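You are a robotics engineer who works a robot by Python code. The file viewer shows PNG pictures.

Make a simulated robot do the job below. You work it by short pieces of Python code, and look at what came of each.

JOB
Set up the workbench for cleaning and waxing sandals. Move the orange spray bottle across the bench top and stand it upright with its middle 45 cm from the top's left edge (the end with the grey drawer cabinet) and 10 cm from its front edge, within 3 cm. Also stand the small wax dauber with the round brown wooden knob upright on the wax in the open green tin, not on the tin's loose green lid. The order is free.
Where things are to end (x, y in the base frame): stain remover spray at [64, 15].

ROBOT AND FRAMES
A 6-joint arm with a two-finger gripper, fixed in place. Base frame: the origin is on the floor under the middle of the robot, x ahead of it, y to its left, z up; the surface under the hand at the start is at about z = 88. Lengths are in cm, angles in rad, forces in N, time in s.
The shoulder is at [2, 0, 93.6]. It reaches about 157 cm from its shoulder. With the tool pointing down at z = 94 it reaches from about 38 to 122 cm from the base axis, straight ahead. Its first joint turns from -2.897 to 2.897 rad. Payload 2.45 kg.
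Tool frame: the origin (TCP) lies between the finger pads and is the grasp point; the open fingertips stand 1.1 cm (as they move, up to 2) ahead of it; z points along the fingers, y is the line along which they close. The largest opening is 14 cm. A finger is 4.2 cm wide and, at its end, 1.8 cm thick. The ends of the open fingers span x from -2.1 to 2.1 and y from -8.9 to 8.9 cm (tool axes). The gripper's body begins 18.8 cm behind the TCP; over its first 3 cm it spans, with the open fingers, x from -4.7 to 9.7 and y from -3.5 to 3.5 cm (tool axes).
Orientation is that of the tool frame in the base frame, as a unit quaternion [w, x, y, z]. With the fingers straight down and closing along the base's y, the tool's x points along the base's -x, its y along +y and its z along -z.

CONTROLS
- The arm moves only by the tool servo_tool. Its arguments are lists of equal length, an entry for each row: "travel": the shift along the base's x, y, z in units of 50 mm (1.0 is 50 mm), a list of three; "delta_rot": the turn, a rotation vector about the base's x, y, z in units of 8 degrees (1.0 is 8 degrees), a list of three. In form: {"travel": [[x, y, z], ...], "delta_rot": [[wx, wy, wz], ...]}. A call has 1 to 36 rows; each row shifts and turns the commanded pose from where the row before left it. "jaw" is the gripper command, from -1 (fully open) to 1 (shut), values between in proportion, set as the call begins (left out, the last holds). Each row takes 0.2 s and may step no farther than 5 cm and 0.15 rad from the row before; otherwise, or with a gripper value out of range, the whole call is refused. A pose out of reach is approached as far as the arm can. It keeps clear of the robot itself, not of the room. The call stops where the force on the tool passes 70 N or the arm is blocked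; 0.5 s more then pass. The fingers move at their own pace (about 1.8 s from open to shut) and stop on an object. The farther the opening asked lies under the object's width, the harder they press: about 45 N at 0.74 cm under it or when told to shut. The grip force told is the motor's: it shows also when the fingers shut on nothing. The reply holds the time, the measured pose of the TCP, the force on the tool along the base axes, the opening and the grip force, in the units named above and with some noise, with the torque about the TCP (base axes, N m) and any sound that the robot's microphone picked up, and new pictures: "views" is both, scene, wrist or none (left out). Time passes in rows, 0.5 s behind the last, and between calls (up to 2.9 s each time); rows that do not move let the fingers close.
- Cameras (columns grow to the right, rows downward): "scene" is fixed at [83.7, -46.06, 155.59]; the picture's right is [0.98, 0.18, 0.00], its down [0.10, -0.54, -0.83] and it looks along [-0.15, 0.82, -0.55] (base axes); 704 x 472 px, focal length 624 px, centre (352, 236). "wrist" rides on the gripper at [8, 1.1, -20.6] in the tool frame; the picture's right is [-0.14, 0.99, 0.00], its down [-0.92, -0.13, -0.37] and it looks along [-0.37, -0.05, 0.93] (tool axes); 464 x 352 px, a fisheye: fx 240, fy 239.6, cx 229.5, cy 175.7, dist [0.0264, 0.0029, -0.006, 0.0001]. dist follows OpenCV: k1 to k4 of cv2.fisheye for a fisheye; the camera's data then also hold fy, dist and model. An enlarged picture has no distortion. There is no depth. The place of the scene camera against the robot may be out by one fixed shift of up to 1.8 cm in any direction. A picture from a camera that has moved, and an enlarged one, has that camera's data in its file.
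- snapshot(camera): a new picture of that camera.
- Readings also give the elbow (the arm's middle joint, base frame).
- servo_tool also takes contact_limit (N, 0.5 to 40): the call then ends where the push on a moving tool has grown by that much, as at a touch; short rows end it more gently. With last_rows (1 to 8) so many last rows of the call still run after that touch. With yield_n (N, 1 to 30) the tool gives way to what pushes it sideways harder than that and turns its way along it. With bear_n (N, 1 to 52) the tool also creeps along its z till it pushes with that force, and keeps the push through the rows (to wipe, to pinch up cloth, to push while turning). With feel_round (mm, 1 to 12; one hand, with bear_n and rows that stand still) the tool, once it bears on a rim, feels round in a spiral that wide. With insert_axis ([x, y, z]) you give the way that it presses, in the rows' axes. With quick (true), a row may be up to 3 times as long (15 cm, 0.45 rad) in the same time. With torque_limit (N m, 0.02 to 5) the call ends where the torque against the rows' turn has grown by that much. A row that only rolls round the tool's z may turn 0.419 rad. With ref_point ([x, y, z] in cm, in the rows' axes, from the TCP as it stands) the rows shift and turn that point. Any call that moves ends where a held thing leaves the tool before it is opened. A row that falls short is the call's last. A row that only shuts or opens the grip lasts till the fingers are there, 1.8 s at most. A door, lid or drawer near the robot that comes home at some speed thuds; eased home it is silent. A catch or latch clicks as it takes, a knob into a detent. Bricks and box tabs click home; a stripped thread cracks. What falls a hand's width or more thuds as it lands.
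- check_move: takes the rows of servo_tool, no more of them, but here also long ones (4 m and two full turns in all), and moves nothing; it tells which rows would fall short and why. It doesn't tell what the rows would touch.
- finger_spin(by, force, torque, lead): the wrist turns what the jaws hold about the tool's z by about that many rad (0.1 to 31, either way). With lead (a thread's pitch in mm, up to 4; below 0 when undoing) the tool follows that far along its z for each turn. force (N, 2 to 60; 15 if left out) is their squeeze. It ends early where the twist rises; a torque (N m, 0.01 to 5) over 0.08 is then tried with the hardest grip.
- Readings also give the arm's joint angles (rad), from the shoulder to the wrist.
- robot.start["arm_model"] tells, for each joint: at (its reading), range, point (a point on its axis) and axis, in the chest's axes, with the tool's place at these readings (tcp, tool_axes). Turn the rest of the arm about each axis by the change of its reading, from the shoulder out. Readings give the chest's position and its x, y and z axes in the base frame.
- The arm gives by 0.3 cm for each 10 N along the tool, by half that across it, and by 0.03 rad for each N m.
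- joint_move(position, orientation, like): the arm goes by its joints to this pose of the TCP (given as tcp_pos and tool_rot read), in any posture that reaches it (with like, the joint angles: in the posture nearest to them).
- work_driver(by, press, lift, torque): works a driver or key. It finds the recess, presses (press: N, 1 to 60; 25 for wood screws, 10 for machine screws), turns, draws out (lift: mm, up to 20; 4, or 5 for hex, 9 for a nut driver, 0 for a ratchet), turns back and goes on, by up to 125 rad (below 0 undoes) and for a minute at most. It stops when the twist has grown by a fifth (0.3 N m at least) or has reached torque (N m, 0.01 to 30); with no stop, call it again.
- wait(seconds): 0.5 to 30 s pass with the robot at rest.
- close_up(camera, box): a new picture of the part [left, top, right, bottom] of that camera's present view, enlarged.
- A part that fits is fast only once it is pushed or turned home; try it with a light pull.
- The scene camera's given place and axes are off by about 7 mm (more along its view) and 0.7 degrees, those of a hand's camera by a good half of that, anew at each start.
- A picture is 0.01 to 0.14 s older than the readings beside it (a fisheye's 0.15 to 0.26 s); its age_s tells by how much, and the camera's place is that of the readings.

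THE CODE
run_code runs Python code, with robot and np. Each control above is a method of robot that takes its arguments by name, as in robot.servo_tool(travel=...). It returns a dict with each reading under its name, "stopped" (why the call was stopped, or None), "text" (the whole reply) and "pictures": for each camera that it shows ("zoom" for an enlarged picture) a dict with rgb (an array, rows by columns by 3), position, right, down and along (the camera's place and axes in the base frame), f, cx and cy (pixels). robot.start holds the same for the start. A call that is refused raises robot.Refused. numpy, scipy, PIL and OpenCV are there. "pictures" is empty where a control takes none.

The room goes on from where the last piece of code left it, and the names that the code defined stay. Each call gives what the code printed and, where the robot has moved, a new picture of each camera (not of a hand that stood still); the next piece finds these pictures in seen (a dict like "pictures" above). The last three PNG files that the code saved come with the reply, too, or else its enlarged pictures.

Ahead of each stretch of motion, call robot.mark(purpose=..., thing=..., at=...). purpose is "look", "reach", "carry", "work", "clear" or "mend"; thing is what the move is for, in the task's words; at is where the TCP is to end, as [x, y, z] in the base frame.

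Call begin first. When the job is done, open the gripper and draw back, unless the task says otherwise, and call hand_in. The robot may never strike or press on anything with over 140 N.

Request:
begin()

```text
The code runs in /workdir/runs/start0.
time: 0.0
tcp_pos: [53.07, 62.32, 115.61]
tool_rot: [0.0, 0.0, 1.0, 0.0]
ft_force: [-0.1, 0.1, 0.3]
moment: [0.02, -0.02, -0.04]
opening: 14.0
gripper_force: 0.0
joint angles: [-0.883, 0.316, 0.0, 1.543, 0.0, 1.281, 0.883]
elbow: [18.82, 20.56, 158.43]
chest position: [-0.07, 0.04, 93.54]
chest axes: [[1.0, 0.0004, -0.0001], [-0.0004, 1.0, -0.0001], [0.0001, 0.0001, 1.0]]
at 0 s; pictures: scene, wrist
```

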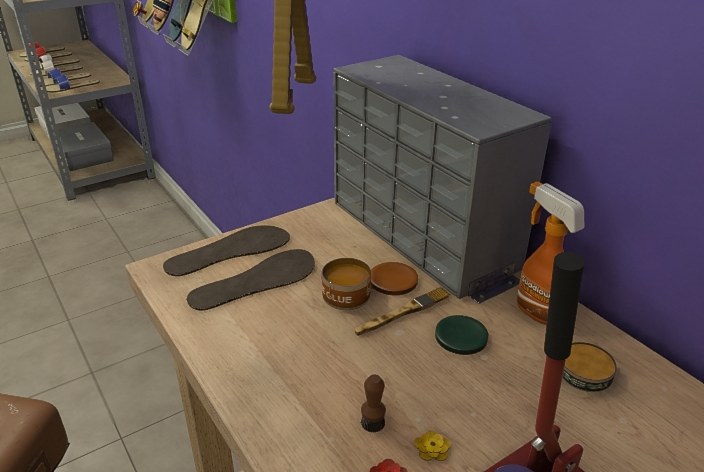

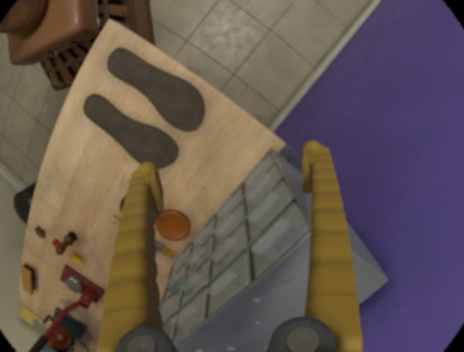

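```python
import json
s=robot.start
for k,v in s.items():
    if k!='pictures': print(k, v)
for c,p in s['pictures'].items():
    print(c,{k:v for k,v in p.items() if k!='rgb'})
from PIL import Image
Image.fromarray(s['pictures']['scene']['rgb']).resize((1408,944),Image.LANCZOS).save('scene0.png')
Image.fromarray(s['pictures']['wrist']['rgb']).resize((1392,1056),Image.LANCZOS).save('wrist0.png')
```

```text
stopped None
text time: 0.0
tcp_pos: [53.07, 62.32, 115.61]
tool_rot: [0.0, 0.0, 1.0, 0.0]
ft_force: [-0.1, 0.1, 0.3]
moment: [0.02, -0.02, -0.04]
opening: 14.0
gripper_force: 0.0
joint angles: [-0.883, 0.316, 0.0, 1.543, 0.0, 1.281, 0.883]
elbow: [18.82, 20.56, 158.43]
chest position: [-0.07, 0.04, 93.54]
chest axes: [[1.0, 0.0004, -0.0001], [-0.0004, 1.0, -0.0001], [0.0001, 0.0001, 1.0]]
time 0.0
tcp_pos [53.07, 62.32, 115.61]
tool_rot [0.0, 0.0, 1.0, 0.0]
ft_force [-0.1, 0.1, 0.3]
moment [0.02, -0.02, -0.04]
opening 14.0
gripper_force 0.0
joint angles [-0.883, 0.316, 0.0, 1.543, 0.0, 1.281, 0.883]
elbow [18.82, 20.56, 158.43]
chest position [-0.07, 0.04, 93.54]
chest axes [[1.0, 0.0004, -0.0001], [-0.0004, 1.0, -0.0001], [0.0001, 0.0001, 1.0]]
arm_model {'at': [-0.88314, 0.31608, 0.0, 1.54339, 0.00035, 1.28142, 0.88261], 'range': [[-2.86234, 2.86234], [-1.46608, 2.05949], [0.0, 0.0], [0.03491, 2.56563], [-2.86234, 2.86234], [-2.00713, 2.00713], [-3.00197, 3.00197]], 'point': [[2.0, -0.01, -21.69], [1.99, -0.01, 0.03], [6.14, 5.03, 19.99], [18.7, 20.33, 65.07], [30.28, 34.42, 64.67], [53.04, 62.12, 54.03], [53.04, 62.13, 47.03]], 'axis': [[0.0001, 0.0001, -1.0], [-0.7727, 0.6348, 0.0], [0.0, 0.0, 0.0], [-0.7727, 0.6348, 0.0], [0.6086, 0.7408, -0.2845], [-0.7726, 0.6349, 0.0003], [0.0004, 0.0009, -1.0]], 'slides': [False, False, False, False, False, False, False], 'tcp':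 [53.05, 62.15, 22.03], 'tool_axes': [[-1.0, -0.0003, -0.0004], [-0.0003, 1.0, 0.0009], [0.0004, 0.0009, -1.0]]}
scene {'position': array([ 83.7 , -46.06, 155.59]), 'right': array([0.9839, 0.1786, 0.    ]), 'down': array([ 0.0984, -0.5422, -0.8345]), 'along': array([-0.149 ,  0.8211, -0.551 ]), 'f': 624.0, 'cx': 352.0, 'cy': 236.0, 'age_s': 0.114}
wrist {'position': array([ 45.04,  63.08, 136.22]), 'right': array([0.1382, 0.9904, 0.0018]), 'down': array([ 0.9198, -0.129 ,  0.3707]), 'along': array([ 0.3675, -0.0496, -0.9287]), 'f': 240.0, 'cx': 229.5, 'cy': 175.7, 'fy': 239.6, 'dist': array([ 0.0264,  0.0029, -0.006 ,  0.0001]), 'model': 'fisheye', 'age_s': 0.212}
at 0 s; pictures: scene0.png, wrist0.png
```

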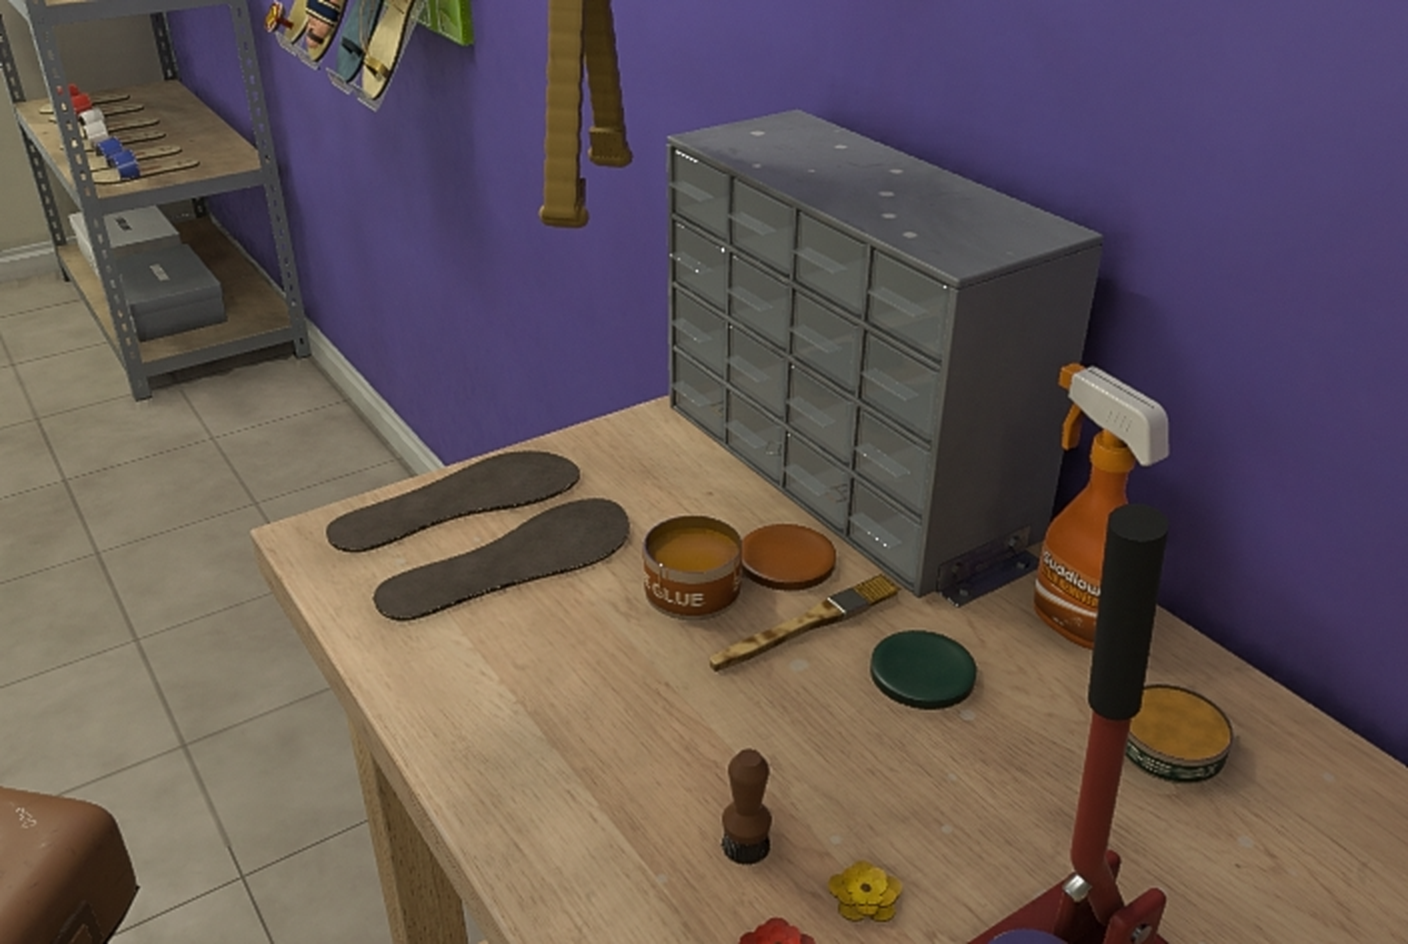

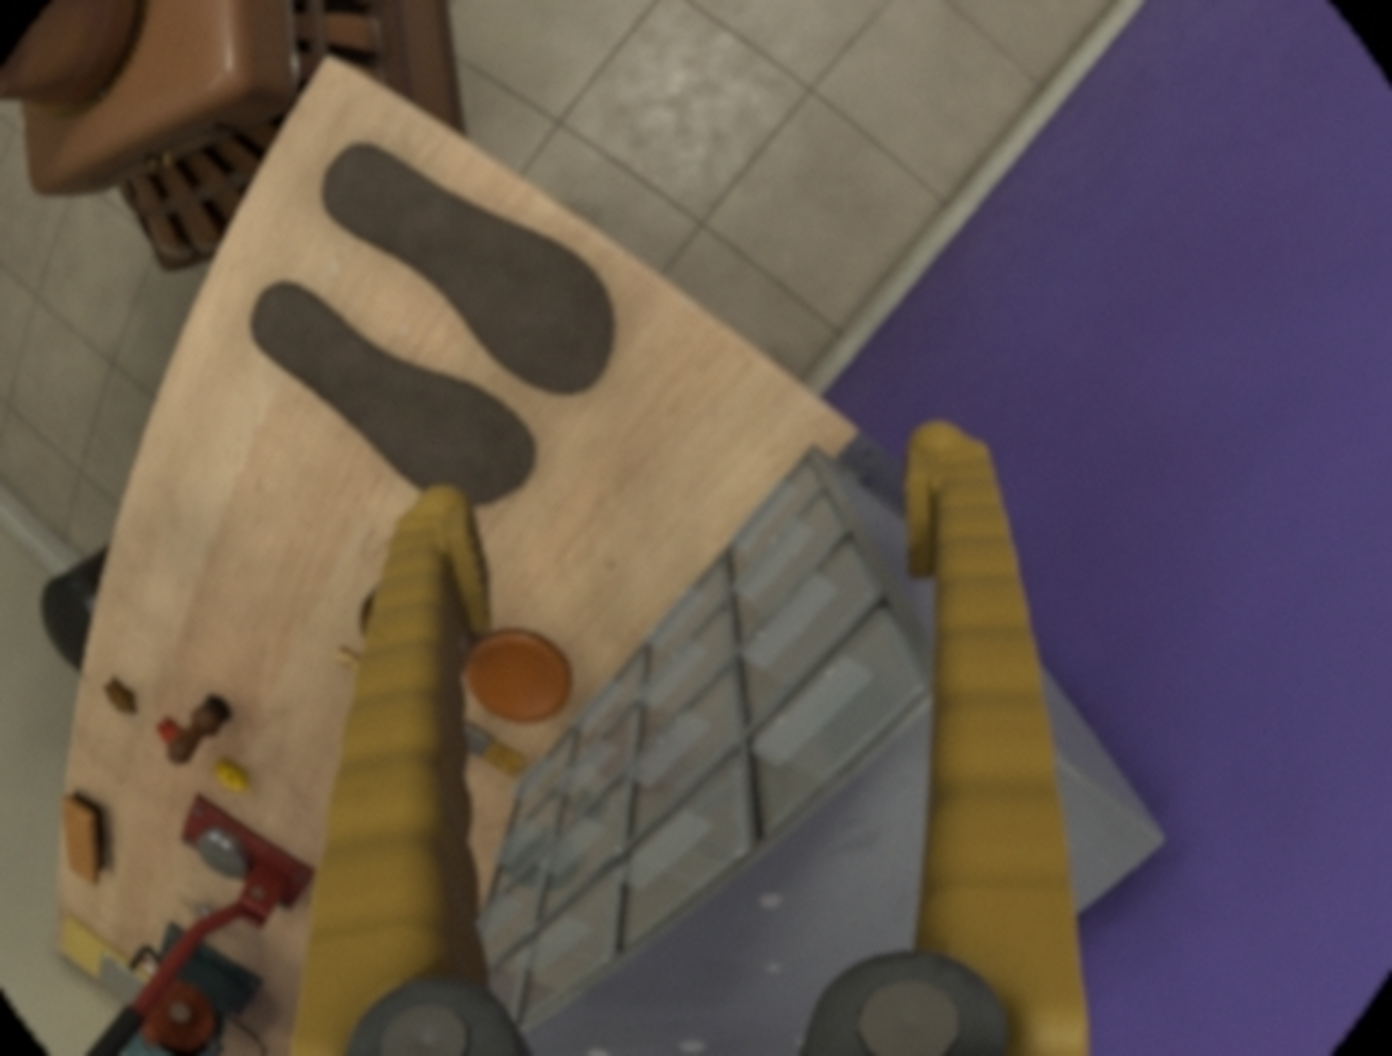

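```python
import cv2
from scipy.spatial.transform import Rotation as R
np.set_printoptions(precision=2,suppress=True)
def ray(p,u,v):
    if p.get('model')=='fisheye':
        K=np.array([[p['f'],0,p['cx']],[0,p['fy'],p['cy']],[0,0,1.]])
        x=(u-p['cx'])/p['f']; y=(v-p['cy'])/p['fy']
        td=np.hypot(x,y); t=td; k=p['dist']
        for _ in range(20):
            t=td/(1+k[0]*t**2+k[1]*t**4+k[2]*t**6+k[3]*t**8)
        d=np.array([np.sin(t)*x/td,np.sin(t)*y/td,np.cos(t)])
    else:
        d=np.array([(u-p['cx'])/p['f'],(v-p['cy'])/p.get('fy',p['f']),1.])
    d=d[0]*np.array(p['right'])+d[1]*np.array(p['down'])+d[2]*np.array(p['along'])
    return np.array(p['position'],float),d/np.linalg.norm(d)
def onz(p,u,v,z):
    o,d=ray(p,u,v); return o+d*(z-o[2])/d[2]
def proj(p,P):
    q=np.array(P,float)-p['position']; x,y,z=q@p['right'],q@p['down'],q@p['along']
    if p.get('model')=='fisheye':
        r=np.hypot(x,y); t=np.arctan2(r,z); k=p['dist']; td=t*(1+k[0]*t**2+k[1]*t**4+k[2]*t**6+k[3]*t**8)
        return np.array([p['cx']+p['f']*td*x/r,p['cy']+p['fy']*td*y/r])
    return np.array([p['cx']+p['f']*x/z,p['cy']+p.get('fy',p['f'])*y/z])
def tri(*obs):
    A=np.zeros((3,3));b=np.zeros(3);rs=[]
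    for p,u,v in obs:
        o,d=ray(p,u,v);M=np.eye(3)-np.outer(d,d);A+=M;b+=M@o;rs.append((o,M))
    X=np.linalg.solve(A,b)
    return X,[round(float(np.linalg.norm(M@(X-o))),2) for o,M in rs]
S0=s['pictures']['scene'];W0=s['pictures']['wrist']
print('corner',tri((S0,125.5,265),(W0,109.3,18.7)))
print('orange lid',tri((S0,394,275.5),(W0,173,224.7)))
print('flower',tri((S0,433,444),(W0,77,258)))
print('dauber top',tri((S0,374,384),(W0,59.5,249.5)))
print('cab top corner',tri((S0,334,69.5),(W0,310,232)))
print('cab top back corner',tri((S0,400,55),(W0,388,280)))
print('cab bottom corner',tri((S0,335.5,203),(W0,271,149)))
print('insole',tri((S0,163,267),(W0,112,50)))
zs={}
for n,b in dict(bottle=[490,165,640,345],daub=[330,360,470,472],tin=[540,320,640,410],hand=[240,0,360,130]).items():
    r=robot.close_up(camera='scene',box=b); zs[n]=r['pictures']['zoom']
    print(n,zs[n]['rgb'].shape,zs[n]['f'],zs[n]['cx'],zs[n]['cy'])
for n in ['bottle','daub','tin']: Image.fromarray(zs[n]['rgb']).save(n+'.png')
```

```text
corner (array([25.04, 39.81, 86.25]), [0.24, 0.24])
orange lid (array([75.22, 44.73, 87.13]), [0.25, 0.25])
flower (array([85.02,  9.01, 87.1 ]), [0.42, 0.42])
dauber top (array([76.52, 11.58, 94.03]), [0.34, 0.34])
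cab top corner (array([ 59.63,  69.13, 116.57]), [0.47, 0.47])
cab top back corner (array([ 70.87,  81.41, 116.44]), [0.57, 0.57])
cab bottom corner (array([59.41, 70.01, 86.23]), [0.48, 0.48])
insole (array([32.6 , 39.76, 86.87]), [0.16, 0.16])
bottle (472, 704, 3) 1636.4 -206.5 186.2
daub (472, 704, 3) 2629.9 149.7 -522.6
tin (472, 704, 3) 3272.7 -896.2 -440.5
hand (472, 704, 3) 2265.7 540.8 856.9
at 0 s; pictures: bottle.png, daub.png, tin.png
```

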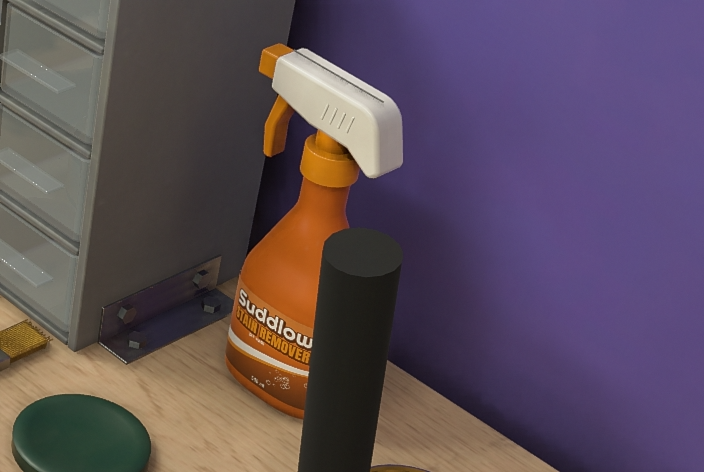

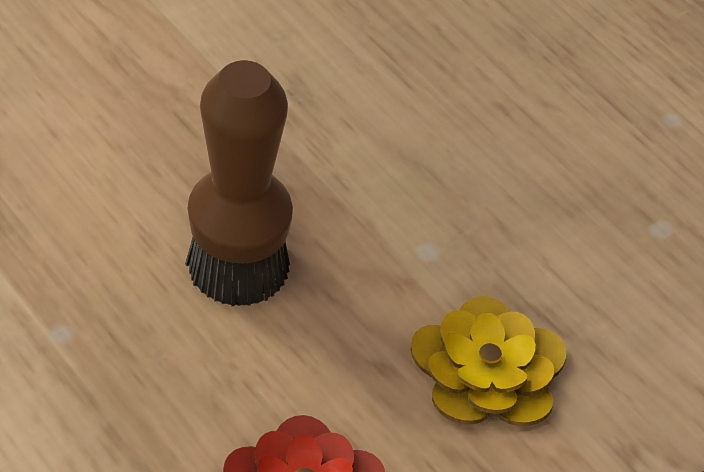

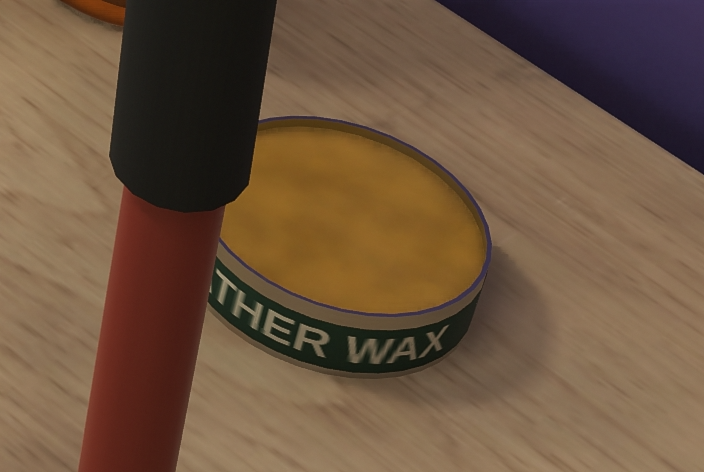

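```python
from PIL import ImageDraw
im=Image.fromarray(zs['hand']['rgb']);d=ImageDraw.Draw(im)
T=np.array(s['tcp_pos'])
for sy in(-1,1):
  for y in (7,8.8):
    for x in(-2.1,2.1):
        u,v=proj(zs['hand'],T+[x,sy*y,-1.1]); d.ellipse([u-2,v-2,u+2,v+2],fill='red')
im.resize((1408,944)).save('hand.png')
for z in (86.3,87,88):
    print('z',z)
    c=onz(S0,125.5,265,z);a=onz(S0,335,198,z);b=onz(S0,249,450,z);print('corner',c,'left',a,'front',b)
    print('back',onz(zs['tin'],437,0,z),onz(S0,703,382,z))
    print('daub',onz(zs['daub'],238,266,z),'tin',onz(zs['tin'],347,216,z+2.3),'lid',onz(S0,462,332,z+1),'cab',onz(zs['bottle'],75,350,z))
r=robot.close_up(camera='wrist',box=[0,210,130,352]);zw=r['pictures']['zoom'];Image.fromarray(zw['rgb']).resize((zw['rgb'].shape[1]*2,zw['rgb'].shape[0]*2)).save('zw.png')
print({k:v for k,v in zw.items() if k!='rgb'})
r=robot.close_up(camera='scene',box=[420,240,704,472]);zp=r['pictures']['zoom'];Image.fromarray(zp['rgb']).resize((zp['rgb'].shape[1]*2,zp['rgb'].shape[0]*2)).save('zp.png')
```

```text
z 86.3
corner [24.77 39.83 86.3 ] left [58.52 71.59 86.3 ] front [60.72  4.07 86.3 ]
back [111.39  39.69  86.3 ] [123.39  27.73  86.3 ]
daub [76.22 11.41 86.3 ] tin [106.5   26.69  88.6 ] lid [87.68 31.25 87.3 ] cab [86.99 41.03 86.3 ]
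z 87
corner [25.37 38.96 87.  ] left [58.77 70.4  87.  ] front [60.95  3.56 87.  ]
back [111.11  38.82  87.  ] [122.99  26.98  87.  ]
daub [76.3  10.83 87.  ] tin [106.26  25.93  89.3 ] lid [87.64 30.46 88.  ] cab [86.95 40.15 87.  ]
z 88
corner [26.22 37.72 88.  ] left [59.13 68.7  88.  ] front [61.28  2.84 88.  ]
back [110.71  37.58  88.  ] [122.42  25.92  88.  ]
daub [76.41 10.   88.  ] tin [105.92  24.84  90.3 ] lid [87.58 29.33 89.  ] cab [86.91 38.89 88.  ]
{'position': array([ 45.04,  63.08, 136.22]), 'right': array([0.14, 0.99, 0.  ]), 'down': array([ 0.92, -0.13,  0.37]), 'along': array([ 0.37, -0.05, -0.93]), 'f': 232.9, 'cx': 499.3, 'cy': -35.7, 'age_s': 0.212}
at 0 s; pictures: hand.png, zw.png, zp.png
```

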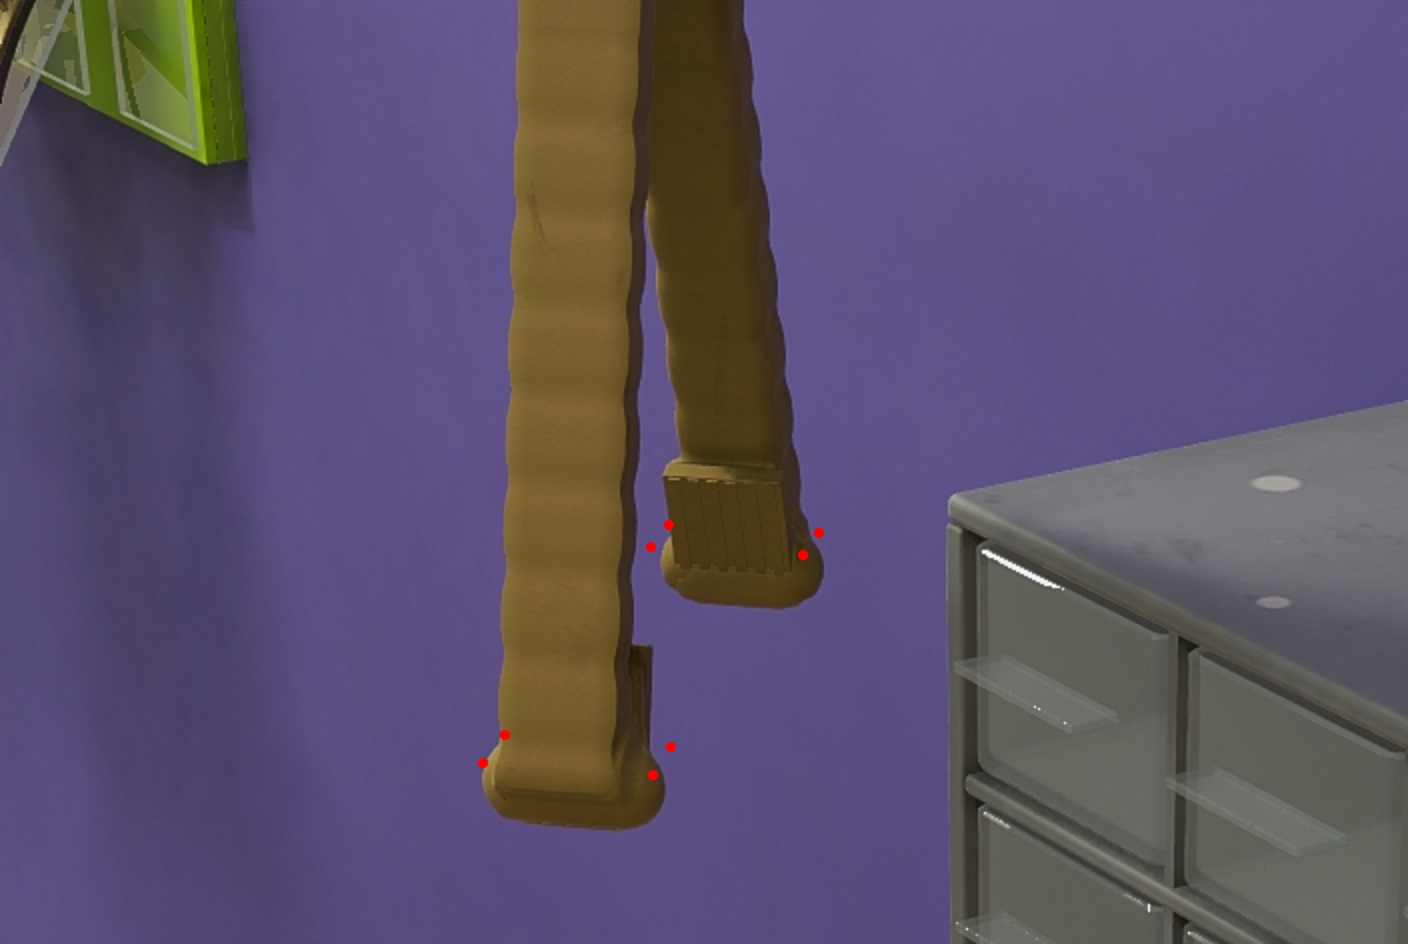

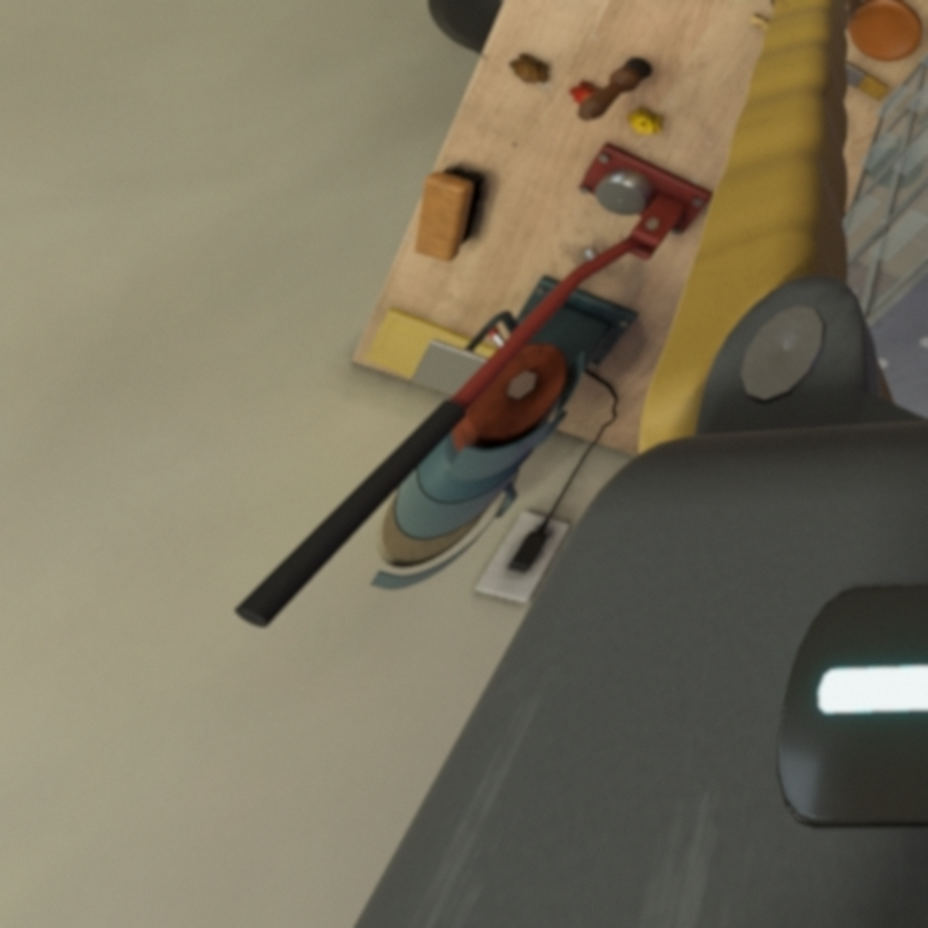

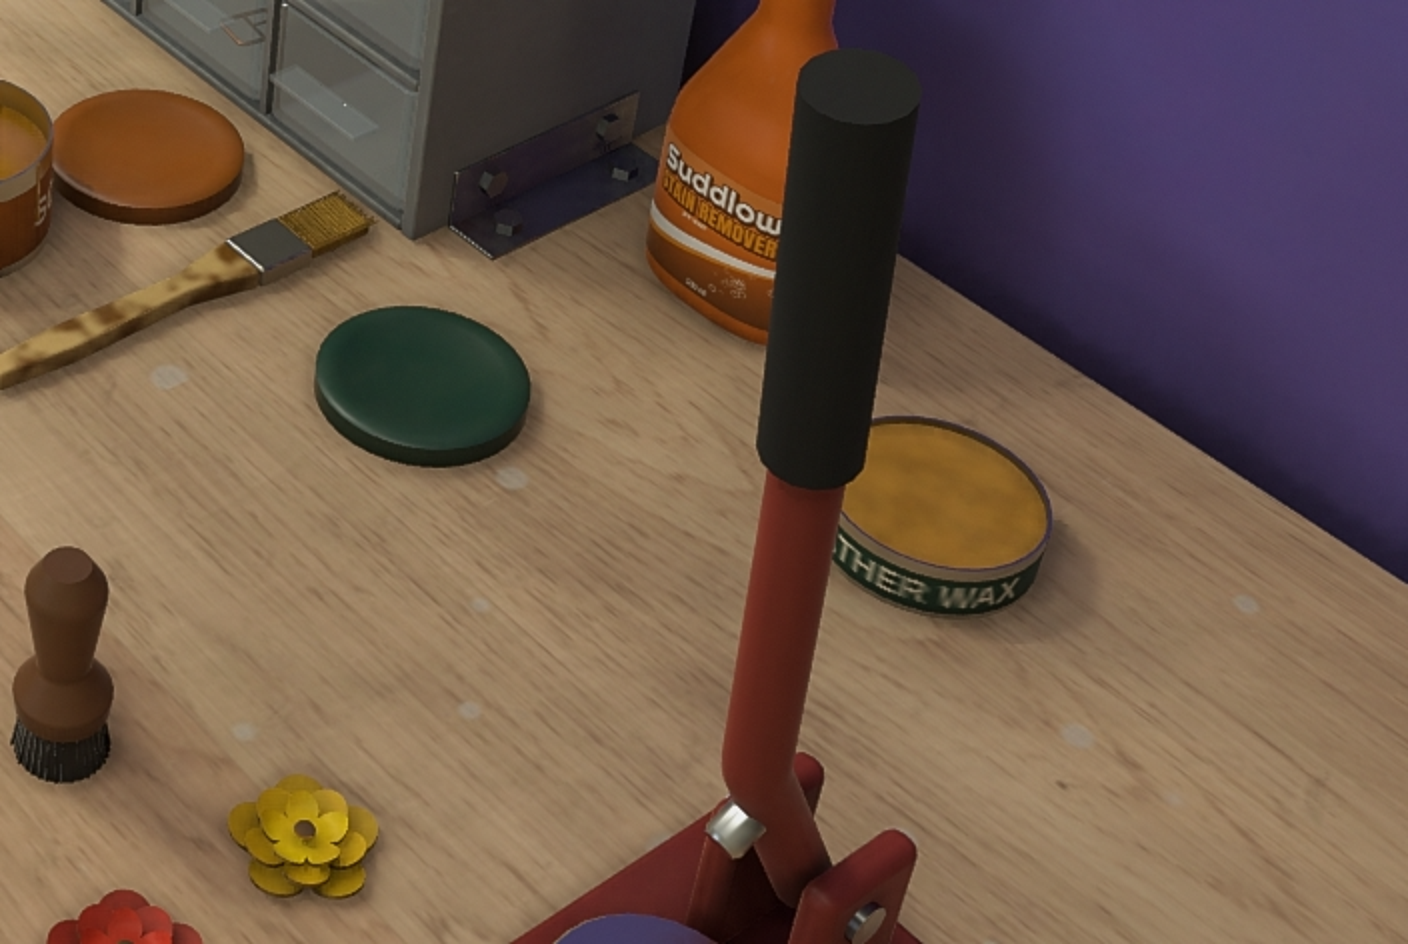

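```python
def fixS(p,ang=0.0105):
    q=dict(p);Rr=R.from_rotvec(ang*np.array(p['right']))
    for k in('down','along'): q[k]=Rr.apply(p[k])
    return q
print(proj(fixS(zs['hand']),T+[0,-8.8,-1.1])*2,proj(fixS(zs['hand']),T+[0,7.5,-1.1])*2)
S=fixS(S0);ZP=fixS(zp);ZB=fixS(zs['bottle']);ZD=fixS(zs['daub']);ZT=fixS(zs['tin'])
print('corner',tri((S,125.5,265),(W0,109.3,18.7)))
print('orange lid',tri((S,394,275.5),(W0,173,224.7)))
print('flower',tri((ZD,490,352),(zw,322,62)))
print('dauber top',tri((ZD,245,79),(zw,292,57)))
print('cab top corner',tri((S,334,69.5),(W0,310,232)))
print('cab bottom corner',tri((S,335.5,203),(W0,271,149)))
print('lever top',tri((ZP,429,43),(zw,126,308)))
print('lever grip bottom',tri((ZP,406,226),(zw,228,205)))
print('lever bend',tri((ZP,380,387),(zw,288,140)))
z=87.5
print('daub',onz(ZD,238,266,z),'tin',onz(ZT,347,216,z+2.3),'lid',onz(S,462,332,z+1),'cab',onz(ZB,75,350,z))
print('cabtop',onz(S,479,142,117.5),onz(S,551,118,117.5))
print('bottle base',onz(ZB,228,370,z+.5),onz(ZB,260,400,z),onz(ZB,302,418,z))
print('back',onz(ZT,437,0,z),onz(S,703,382,z))
c=onz(S,125.5,265,z);a=onz(S,335,198,z);b=onz(S,249,471,z);print(c,a,b)
for h in (104,106,108,110,112): print(h,'collar',onz(ZB,331,148,h-5),'head',onz(ZB,302,50,h),onz(ZB,385,100,h))
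```

```text
[569.03 818.3 ] [732.87 595.42]
corner (array([25.29, 40.26, 87.41]), [0.44, 0.44])
orange lid (array([74.89, 45.16, 88.12]), [0.01, 0.01])
flower (array([84.9 ,  9.61, 87.94]), [0.48, 0.48])
dauber top (array([76.4 , 12.14, 95.65]), [0.26, 0.26])
cab top corner (array([ 59.33,  69.04, 117.64]), [0.02, 0.02])
cab bottom corner (array([59.2 , 69.9 , 87.81]), [0.21, 0.21])
lever top (array([ 94.73,   2.56, 123.41]), [0.11, 0.11])
lever grip bottom (array([ 96.05,   3.77, 111.77]), [0.33, 0.33])
lever bend (array([97.02,  4.34, 99.51]), [0.55, 0.55])
daub [76.16 11.62 87.5 ] tin [106.21  26.84  89.8 ] lid [87.53 31.49 88.5 ] cab [86.84 41.35 87.5 ]
cabtop [ 86.97  40.4  117.5 ] [ 98.15  51.78 117.5 ]
bottle base [96.66 40.39 88.  ] [98.65 38.32 87.5 ] [101.15  37.01  87.5 ]
back [111.11  39.94  87.5 ] [122.97  27.89  87.5 ]
[24.82 40.29 87.5 ] [58.36 72.41 87.5 ] [61.82  1.23 87.5 ]
104 collar [102.21  51.17  99.  ] head [ 99.83  55.17 104.  ] [104.47  49.2  104.  ]
106 collar [101.55  47.73 101.  ] head [ 99.2   51.24 106.  ] [103.67  45.5  106.  ]
108 collar [100.9   44.29 103.  ] head [ 98.58  47.32 108.  ] [102.86  41.81 108.  ]
110 collar [100.24  40.86 105.  ] head [ 97.95  43.39 110.  ] [102.06  38.12 110.  ]
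112 collar [ 99.59  37.42 107.  ] head [ 97.33  39.47 112.  ] [101.25  34.42 112.  ]
at 0 s; pictures: none, as the robot has not moved
```

```python
C=np.array([25.1,40.3]);av=np.radians(43.7);V=np.array([np.cos(av),np.sin(av),0]);U=np.array([np.sin(av),-np.cos(av),0])
def uv(P): return np.array([(P[:2]-C)@U[:2],(P[:2]-C)@V[:2],P[2]])
print('baseboard foot scene',uv(onz(S,157,178,0)),uv(onz(S,208,236,0)))
print('baseboard foot wrist',uv(onz(W0,806/3,385/3,0)),uv(onz(W0,1112/3,0,0)))
print('table back corner',uv(onz(W0,858/3,432/3,87.6)))
for px in (450,550,650):
    o,d=ray(S,px,0);t=(64-(o[:2]-C)@V[:2])/(d@V);print('wall seen up to',uv(o+t*d))
def ori(yaw,lean):
    return R.from_euler('z',yaw,degrees=True)*R.from_euler('y',-lean,degrees=True)*R.from_quat([0,1,0,0])
def rot(r):
    w,x,y,z=r['tool_rot'];return R.from_quat([x,y,z,w])
from scipy.interpolate import CubicSpline
from scipy.spatial.transform import Slerp
last=s
def plan(pts,R1=None,vmax=4.0,wmax=0.12,n=None,p0=None,R0=None,rspan=(0,1)):
    p0=np.array(last['tcp_pos'] if p0 is None else p0,float);R0=rot(last) if R0 is None else R0
    R1=R0 if R1 is None else R1
    P=np.array([p0]+[np.array(p,float) for p in pts])
    for _ in range(4):
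        if len(P)>2:
            Q=[P[0]]
            for i in range(len(P)-1):
                if i>0: Q.append(.75*P[i]+.25*P[i+1])
                if i<len(P)-2: Q.append(.25*P[i]+.75*P[i+1])
            P=np.array(Q+[P[-1]])
    L=np.r_[0,np.cumsum(np.linalg.norm(np.diff(P,axis=0),axis=1))]
    rv=(R1*R0.inv()).as_rotvec();ang=np.linalg.norm(rv)
    if n is None: n=int(max(2,np.ceil(1.34*max(L[-1]/vmax,ang/wmax/(rspan[1]-rspan[0])))))
    t=(np.arange(n)+.5)/n;w=np.minimum(1,np.minimum(t,1-t)/.25);f=np.r_[0,np.cumsum(w)]/w.sum()
    X=np.stack([np.interp(f*L[-1],L,P[:,k]) for k in range(3)],1)
    g=np.clip((f-rspan[0])/(rspan[1]-rspan[0]),0,1)
    return dict(travel=(np.diff(X,axis=0)/5).tolist(),delta_rot=(np.outer(np.diff(g),rv)/np.radians(8)).tolist())
def go(rows,**k):
    global last
    last=robot.servo_tool(**rows,**k);print(last['text']);return last
def jaw(w): return 1-2*w/14
Rd=ori(25,20);print(Rd.as_matrix())
D=np.array([76.3,11.9,94.5]);pre=D-Rd.apply([0,0,9.])
print(pre)
rows=plan([[62,25,114],pre],Rd);print(len(rows['travel']));print(robot.check_move(**rows)['text'])
```

```text
baseboard foot scene [-204.     59.68    0.  ] [-134.8    60.21    0.  ]
baseboard foot wrist [ 2.65 63.54  0.  ] [-103.63   59.94    0.  ]
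table back corner [-0.62 47.17 87.6 ]
wall seen up to [ 12.5   64.   129.77]
wall seen up to [ 35.42  64.   133.88]
wall seen up to [ 52.05  64.   136.86]
[[-0.85 -0.42  0.31]
 [-0.4   0.91  0.14]
 [-0.34  0.   -0.94]]
[ 73.51  10.6  102.96]
20
every row is in reach
at 0 s; pictures: scene, wrist
```

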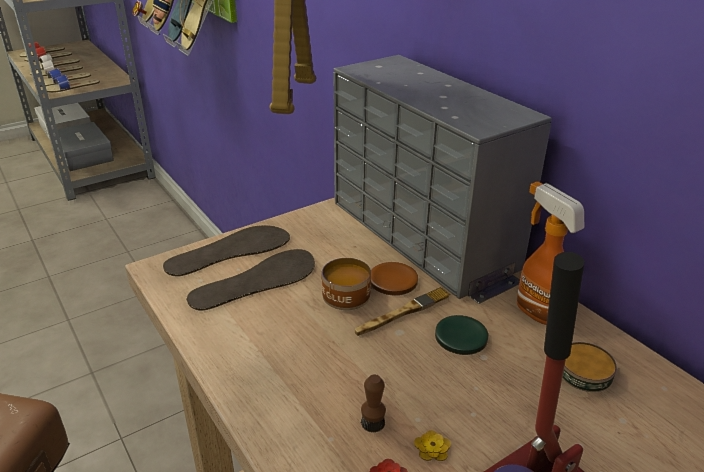

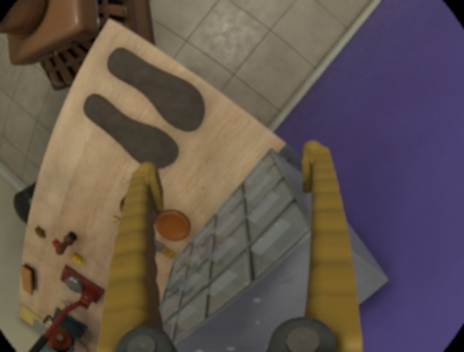

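```python
robot.mark(purpose='reach',thing='wax dauber',at=D.tolist())
r=go(rows,jaw=jaw(7),views='both')
W1=robot.snapshot(camera='wrist')['pictures']['wrist']
Image.fromarray(W1['rgb']).resize((1392,1056),Image.LANCZOS).save('w1.png')
def zoom(cam,P,hw,name=None,marks=(),sc=2):
    p=robot.snapshot(camera=cam)['pictures'][cam]
    if cam=='scene': p=fixS(p)
    u,v=proj(p,P);H,Wd=p['rgb'].shape[:2];hh=hw*H/Wd
    u=np.clip(u,hw,Wd-hw);v=np.clip(v,hh,H-hh)
    z=robot.close_up(camera=cam,box=[int(u-hw),int(v-hh),int(u+hw),int(v+hh)])['pictures']['zoom']
    if cam=='scene': z=fixS(z)
    if name: show(z,name,marks,sc)
    return z
def show(z,name,marks=(),sc=2):
    im=Image.fromarray(z['rgb']);im=im.resize((im.width*sc,im.height*sc),Image.LANCZOS);d=ImageDraw.Draw(im)
    for P in marks:
        u,v=(proj(z,P))*sc;d.ellipse([u-2,v-2,u+2,v+2],fill='cyan')
    im.save(name+'.png')
zd1=zoom('wrist',[76.3,11.9,92],50,'zd1',[[76.3,11.9,95.8],[76.3,11.9,87.6]])
```

```text
time: 4.4
tcp_pos: [73.41, 10.35, 103.0]
tool_rot: [0.169, -0.212, 0.962, 0.038]
ft_force: [-0.1, -0.1, -0.5]
moment: [0.01, 0.03, 0.0]
opening: 6.96
gripper_force: 0.2
joint angles: [-0.094, 0.147, 0.0, 2.066, 0.201, 0.611, -0.483]
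elbow: [17.05, 1.45, 162.21]
joints allow a turn about the tool's z of: [3.491, -2.443]
chest position: [-0.07, 0.03, 93.54]
chest axes: [[1.0, 0.0004, -0.0001], [-0.0004, 1.0, 0.0], [0.0001, 0.0, 1.0]]
at 4 s; pictures: scene, wrist, w1.png, zd1.png
```

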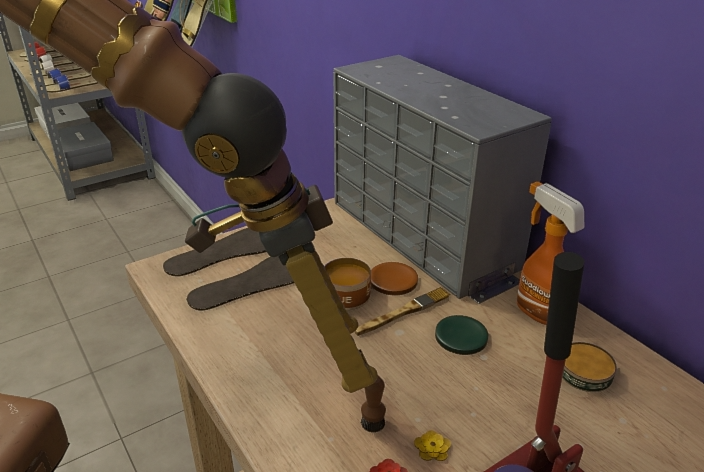

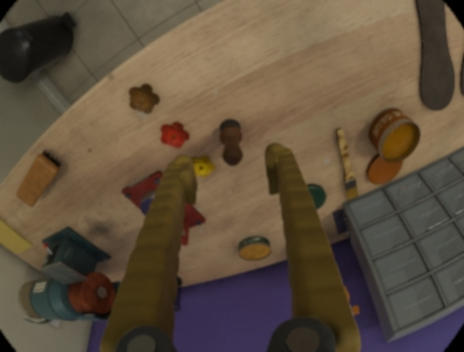

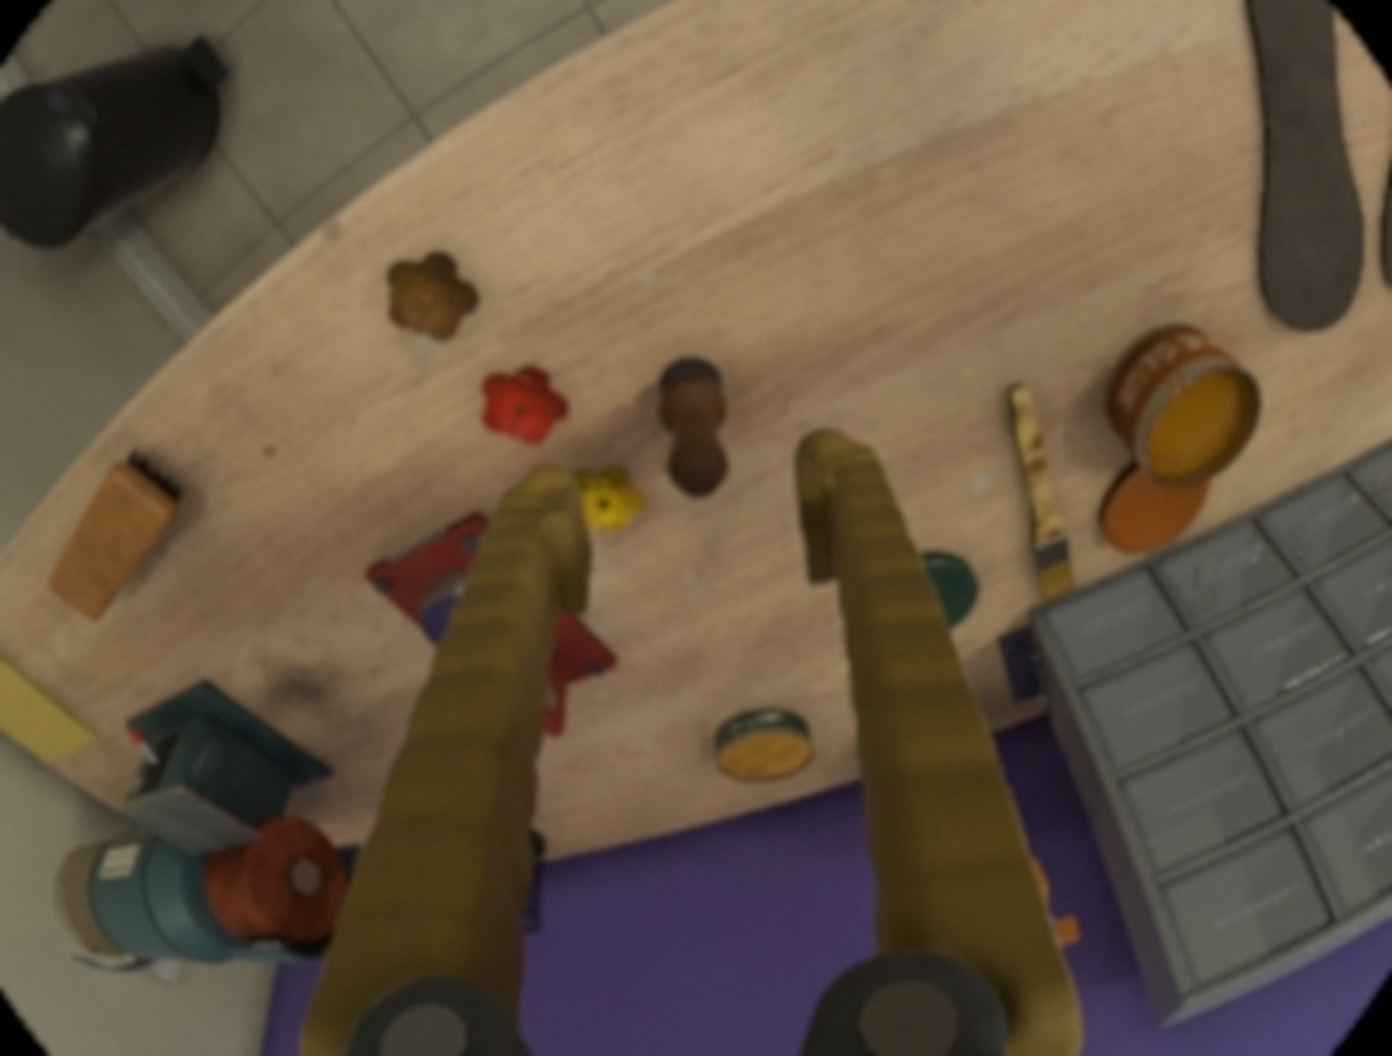

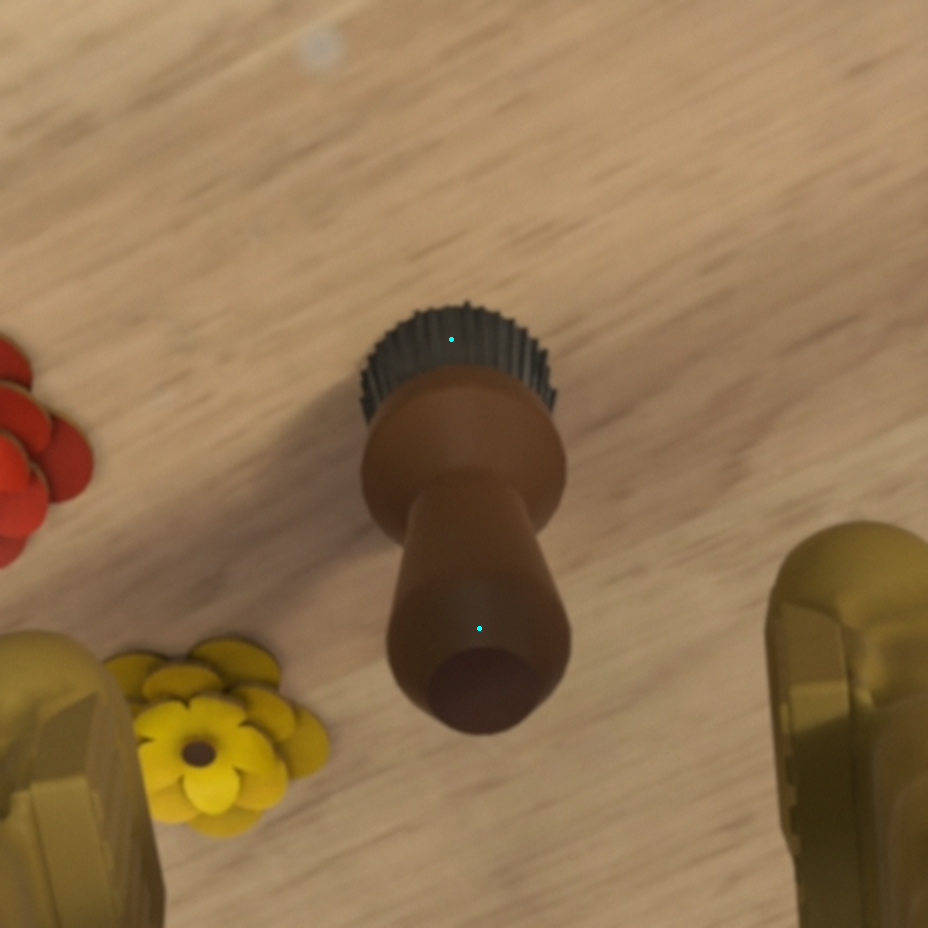

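```python
print('dauber top',tri((ZD,245,79),(zd1,241,345)))
print('dauber base',tri((ZD,238,266),(zd1,229.5,197)))
print('flower',tri((ZD,490,352),(zd1,99,376.5)))
print('spot',tri((ZD,62,334),(zd1,161,24)))
T1=np.array(r['tcp_pos']);R1=rot(r)
zt1=zoom('wrist',[100,28,89],60,'zt1',[[106.2,26.8,89.8]])
zf1=zoom('wrist',T1,70,'zf1',[T1+R1.apply([x,y,z]) for x in(-1.5,0,1.5) for y in(-3.5,3.5) for z in (0,)]+[T1])
zs1=zoom('scene',T1,80,'zs1',[T1+R1.apply([x,y,z]) for x in(-1.5,0,1.5) for y in(-3.5,3.5) for z in (0,)]+[T1])
```

```text
dauber top (array([76.46, 11.72, 96.44]), [0.43, 0.43])
dauber base (array([76.54, 11.82, 87.98]), [0.58, 0.58])
flower (array([84.77,  9.28, 88.69]), [0.54, 0.54])
spot (array([71.53,  8.13, 87.88]), [0.57, 0.57])
at 4 s; pictures: zt1.png, zf1.png, zs1.png
```

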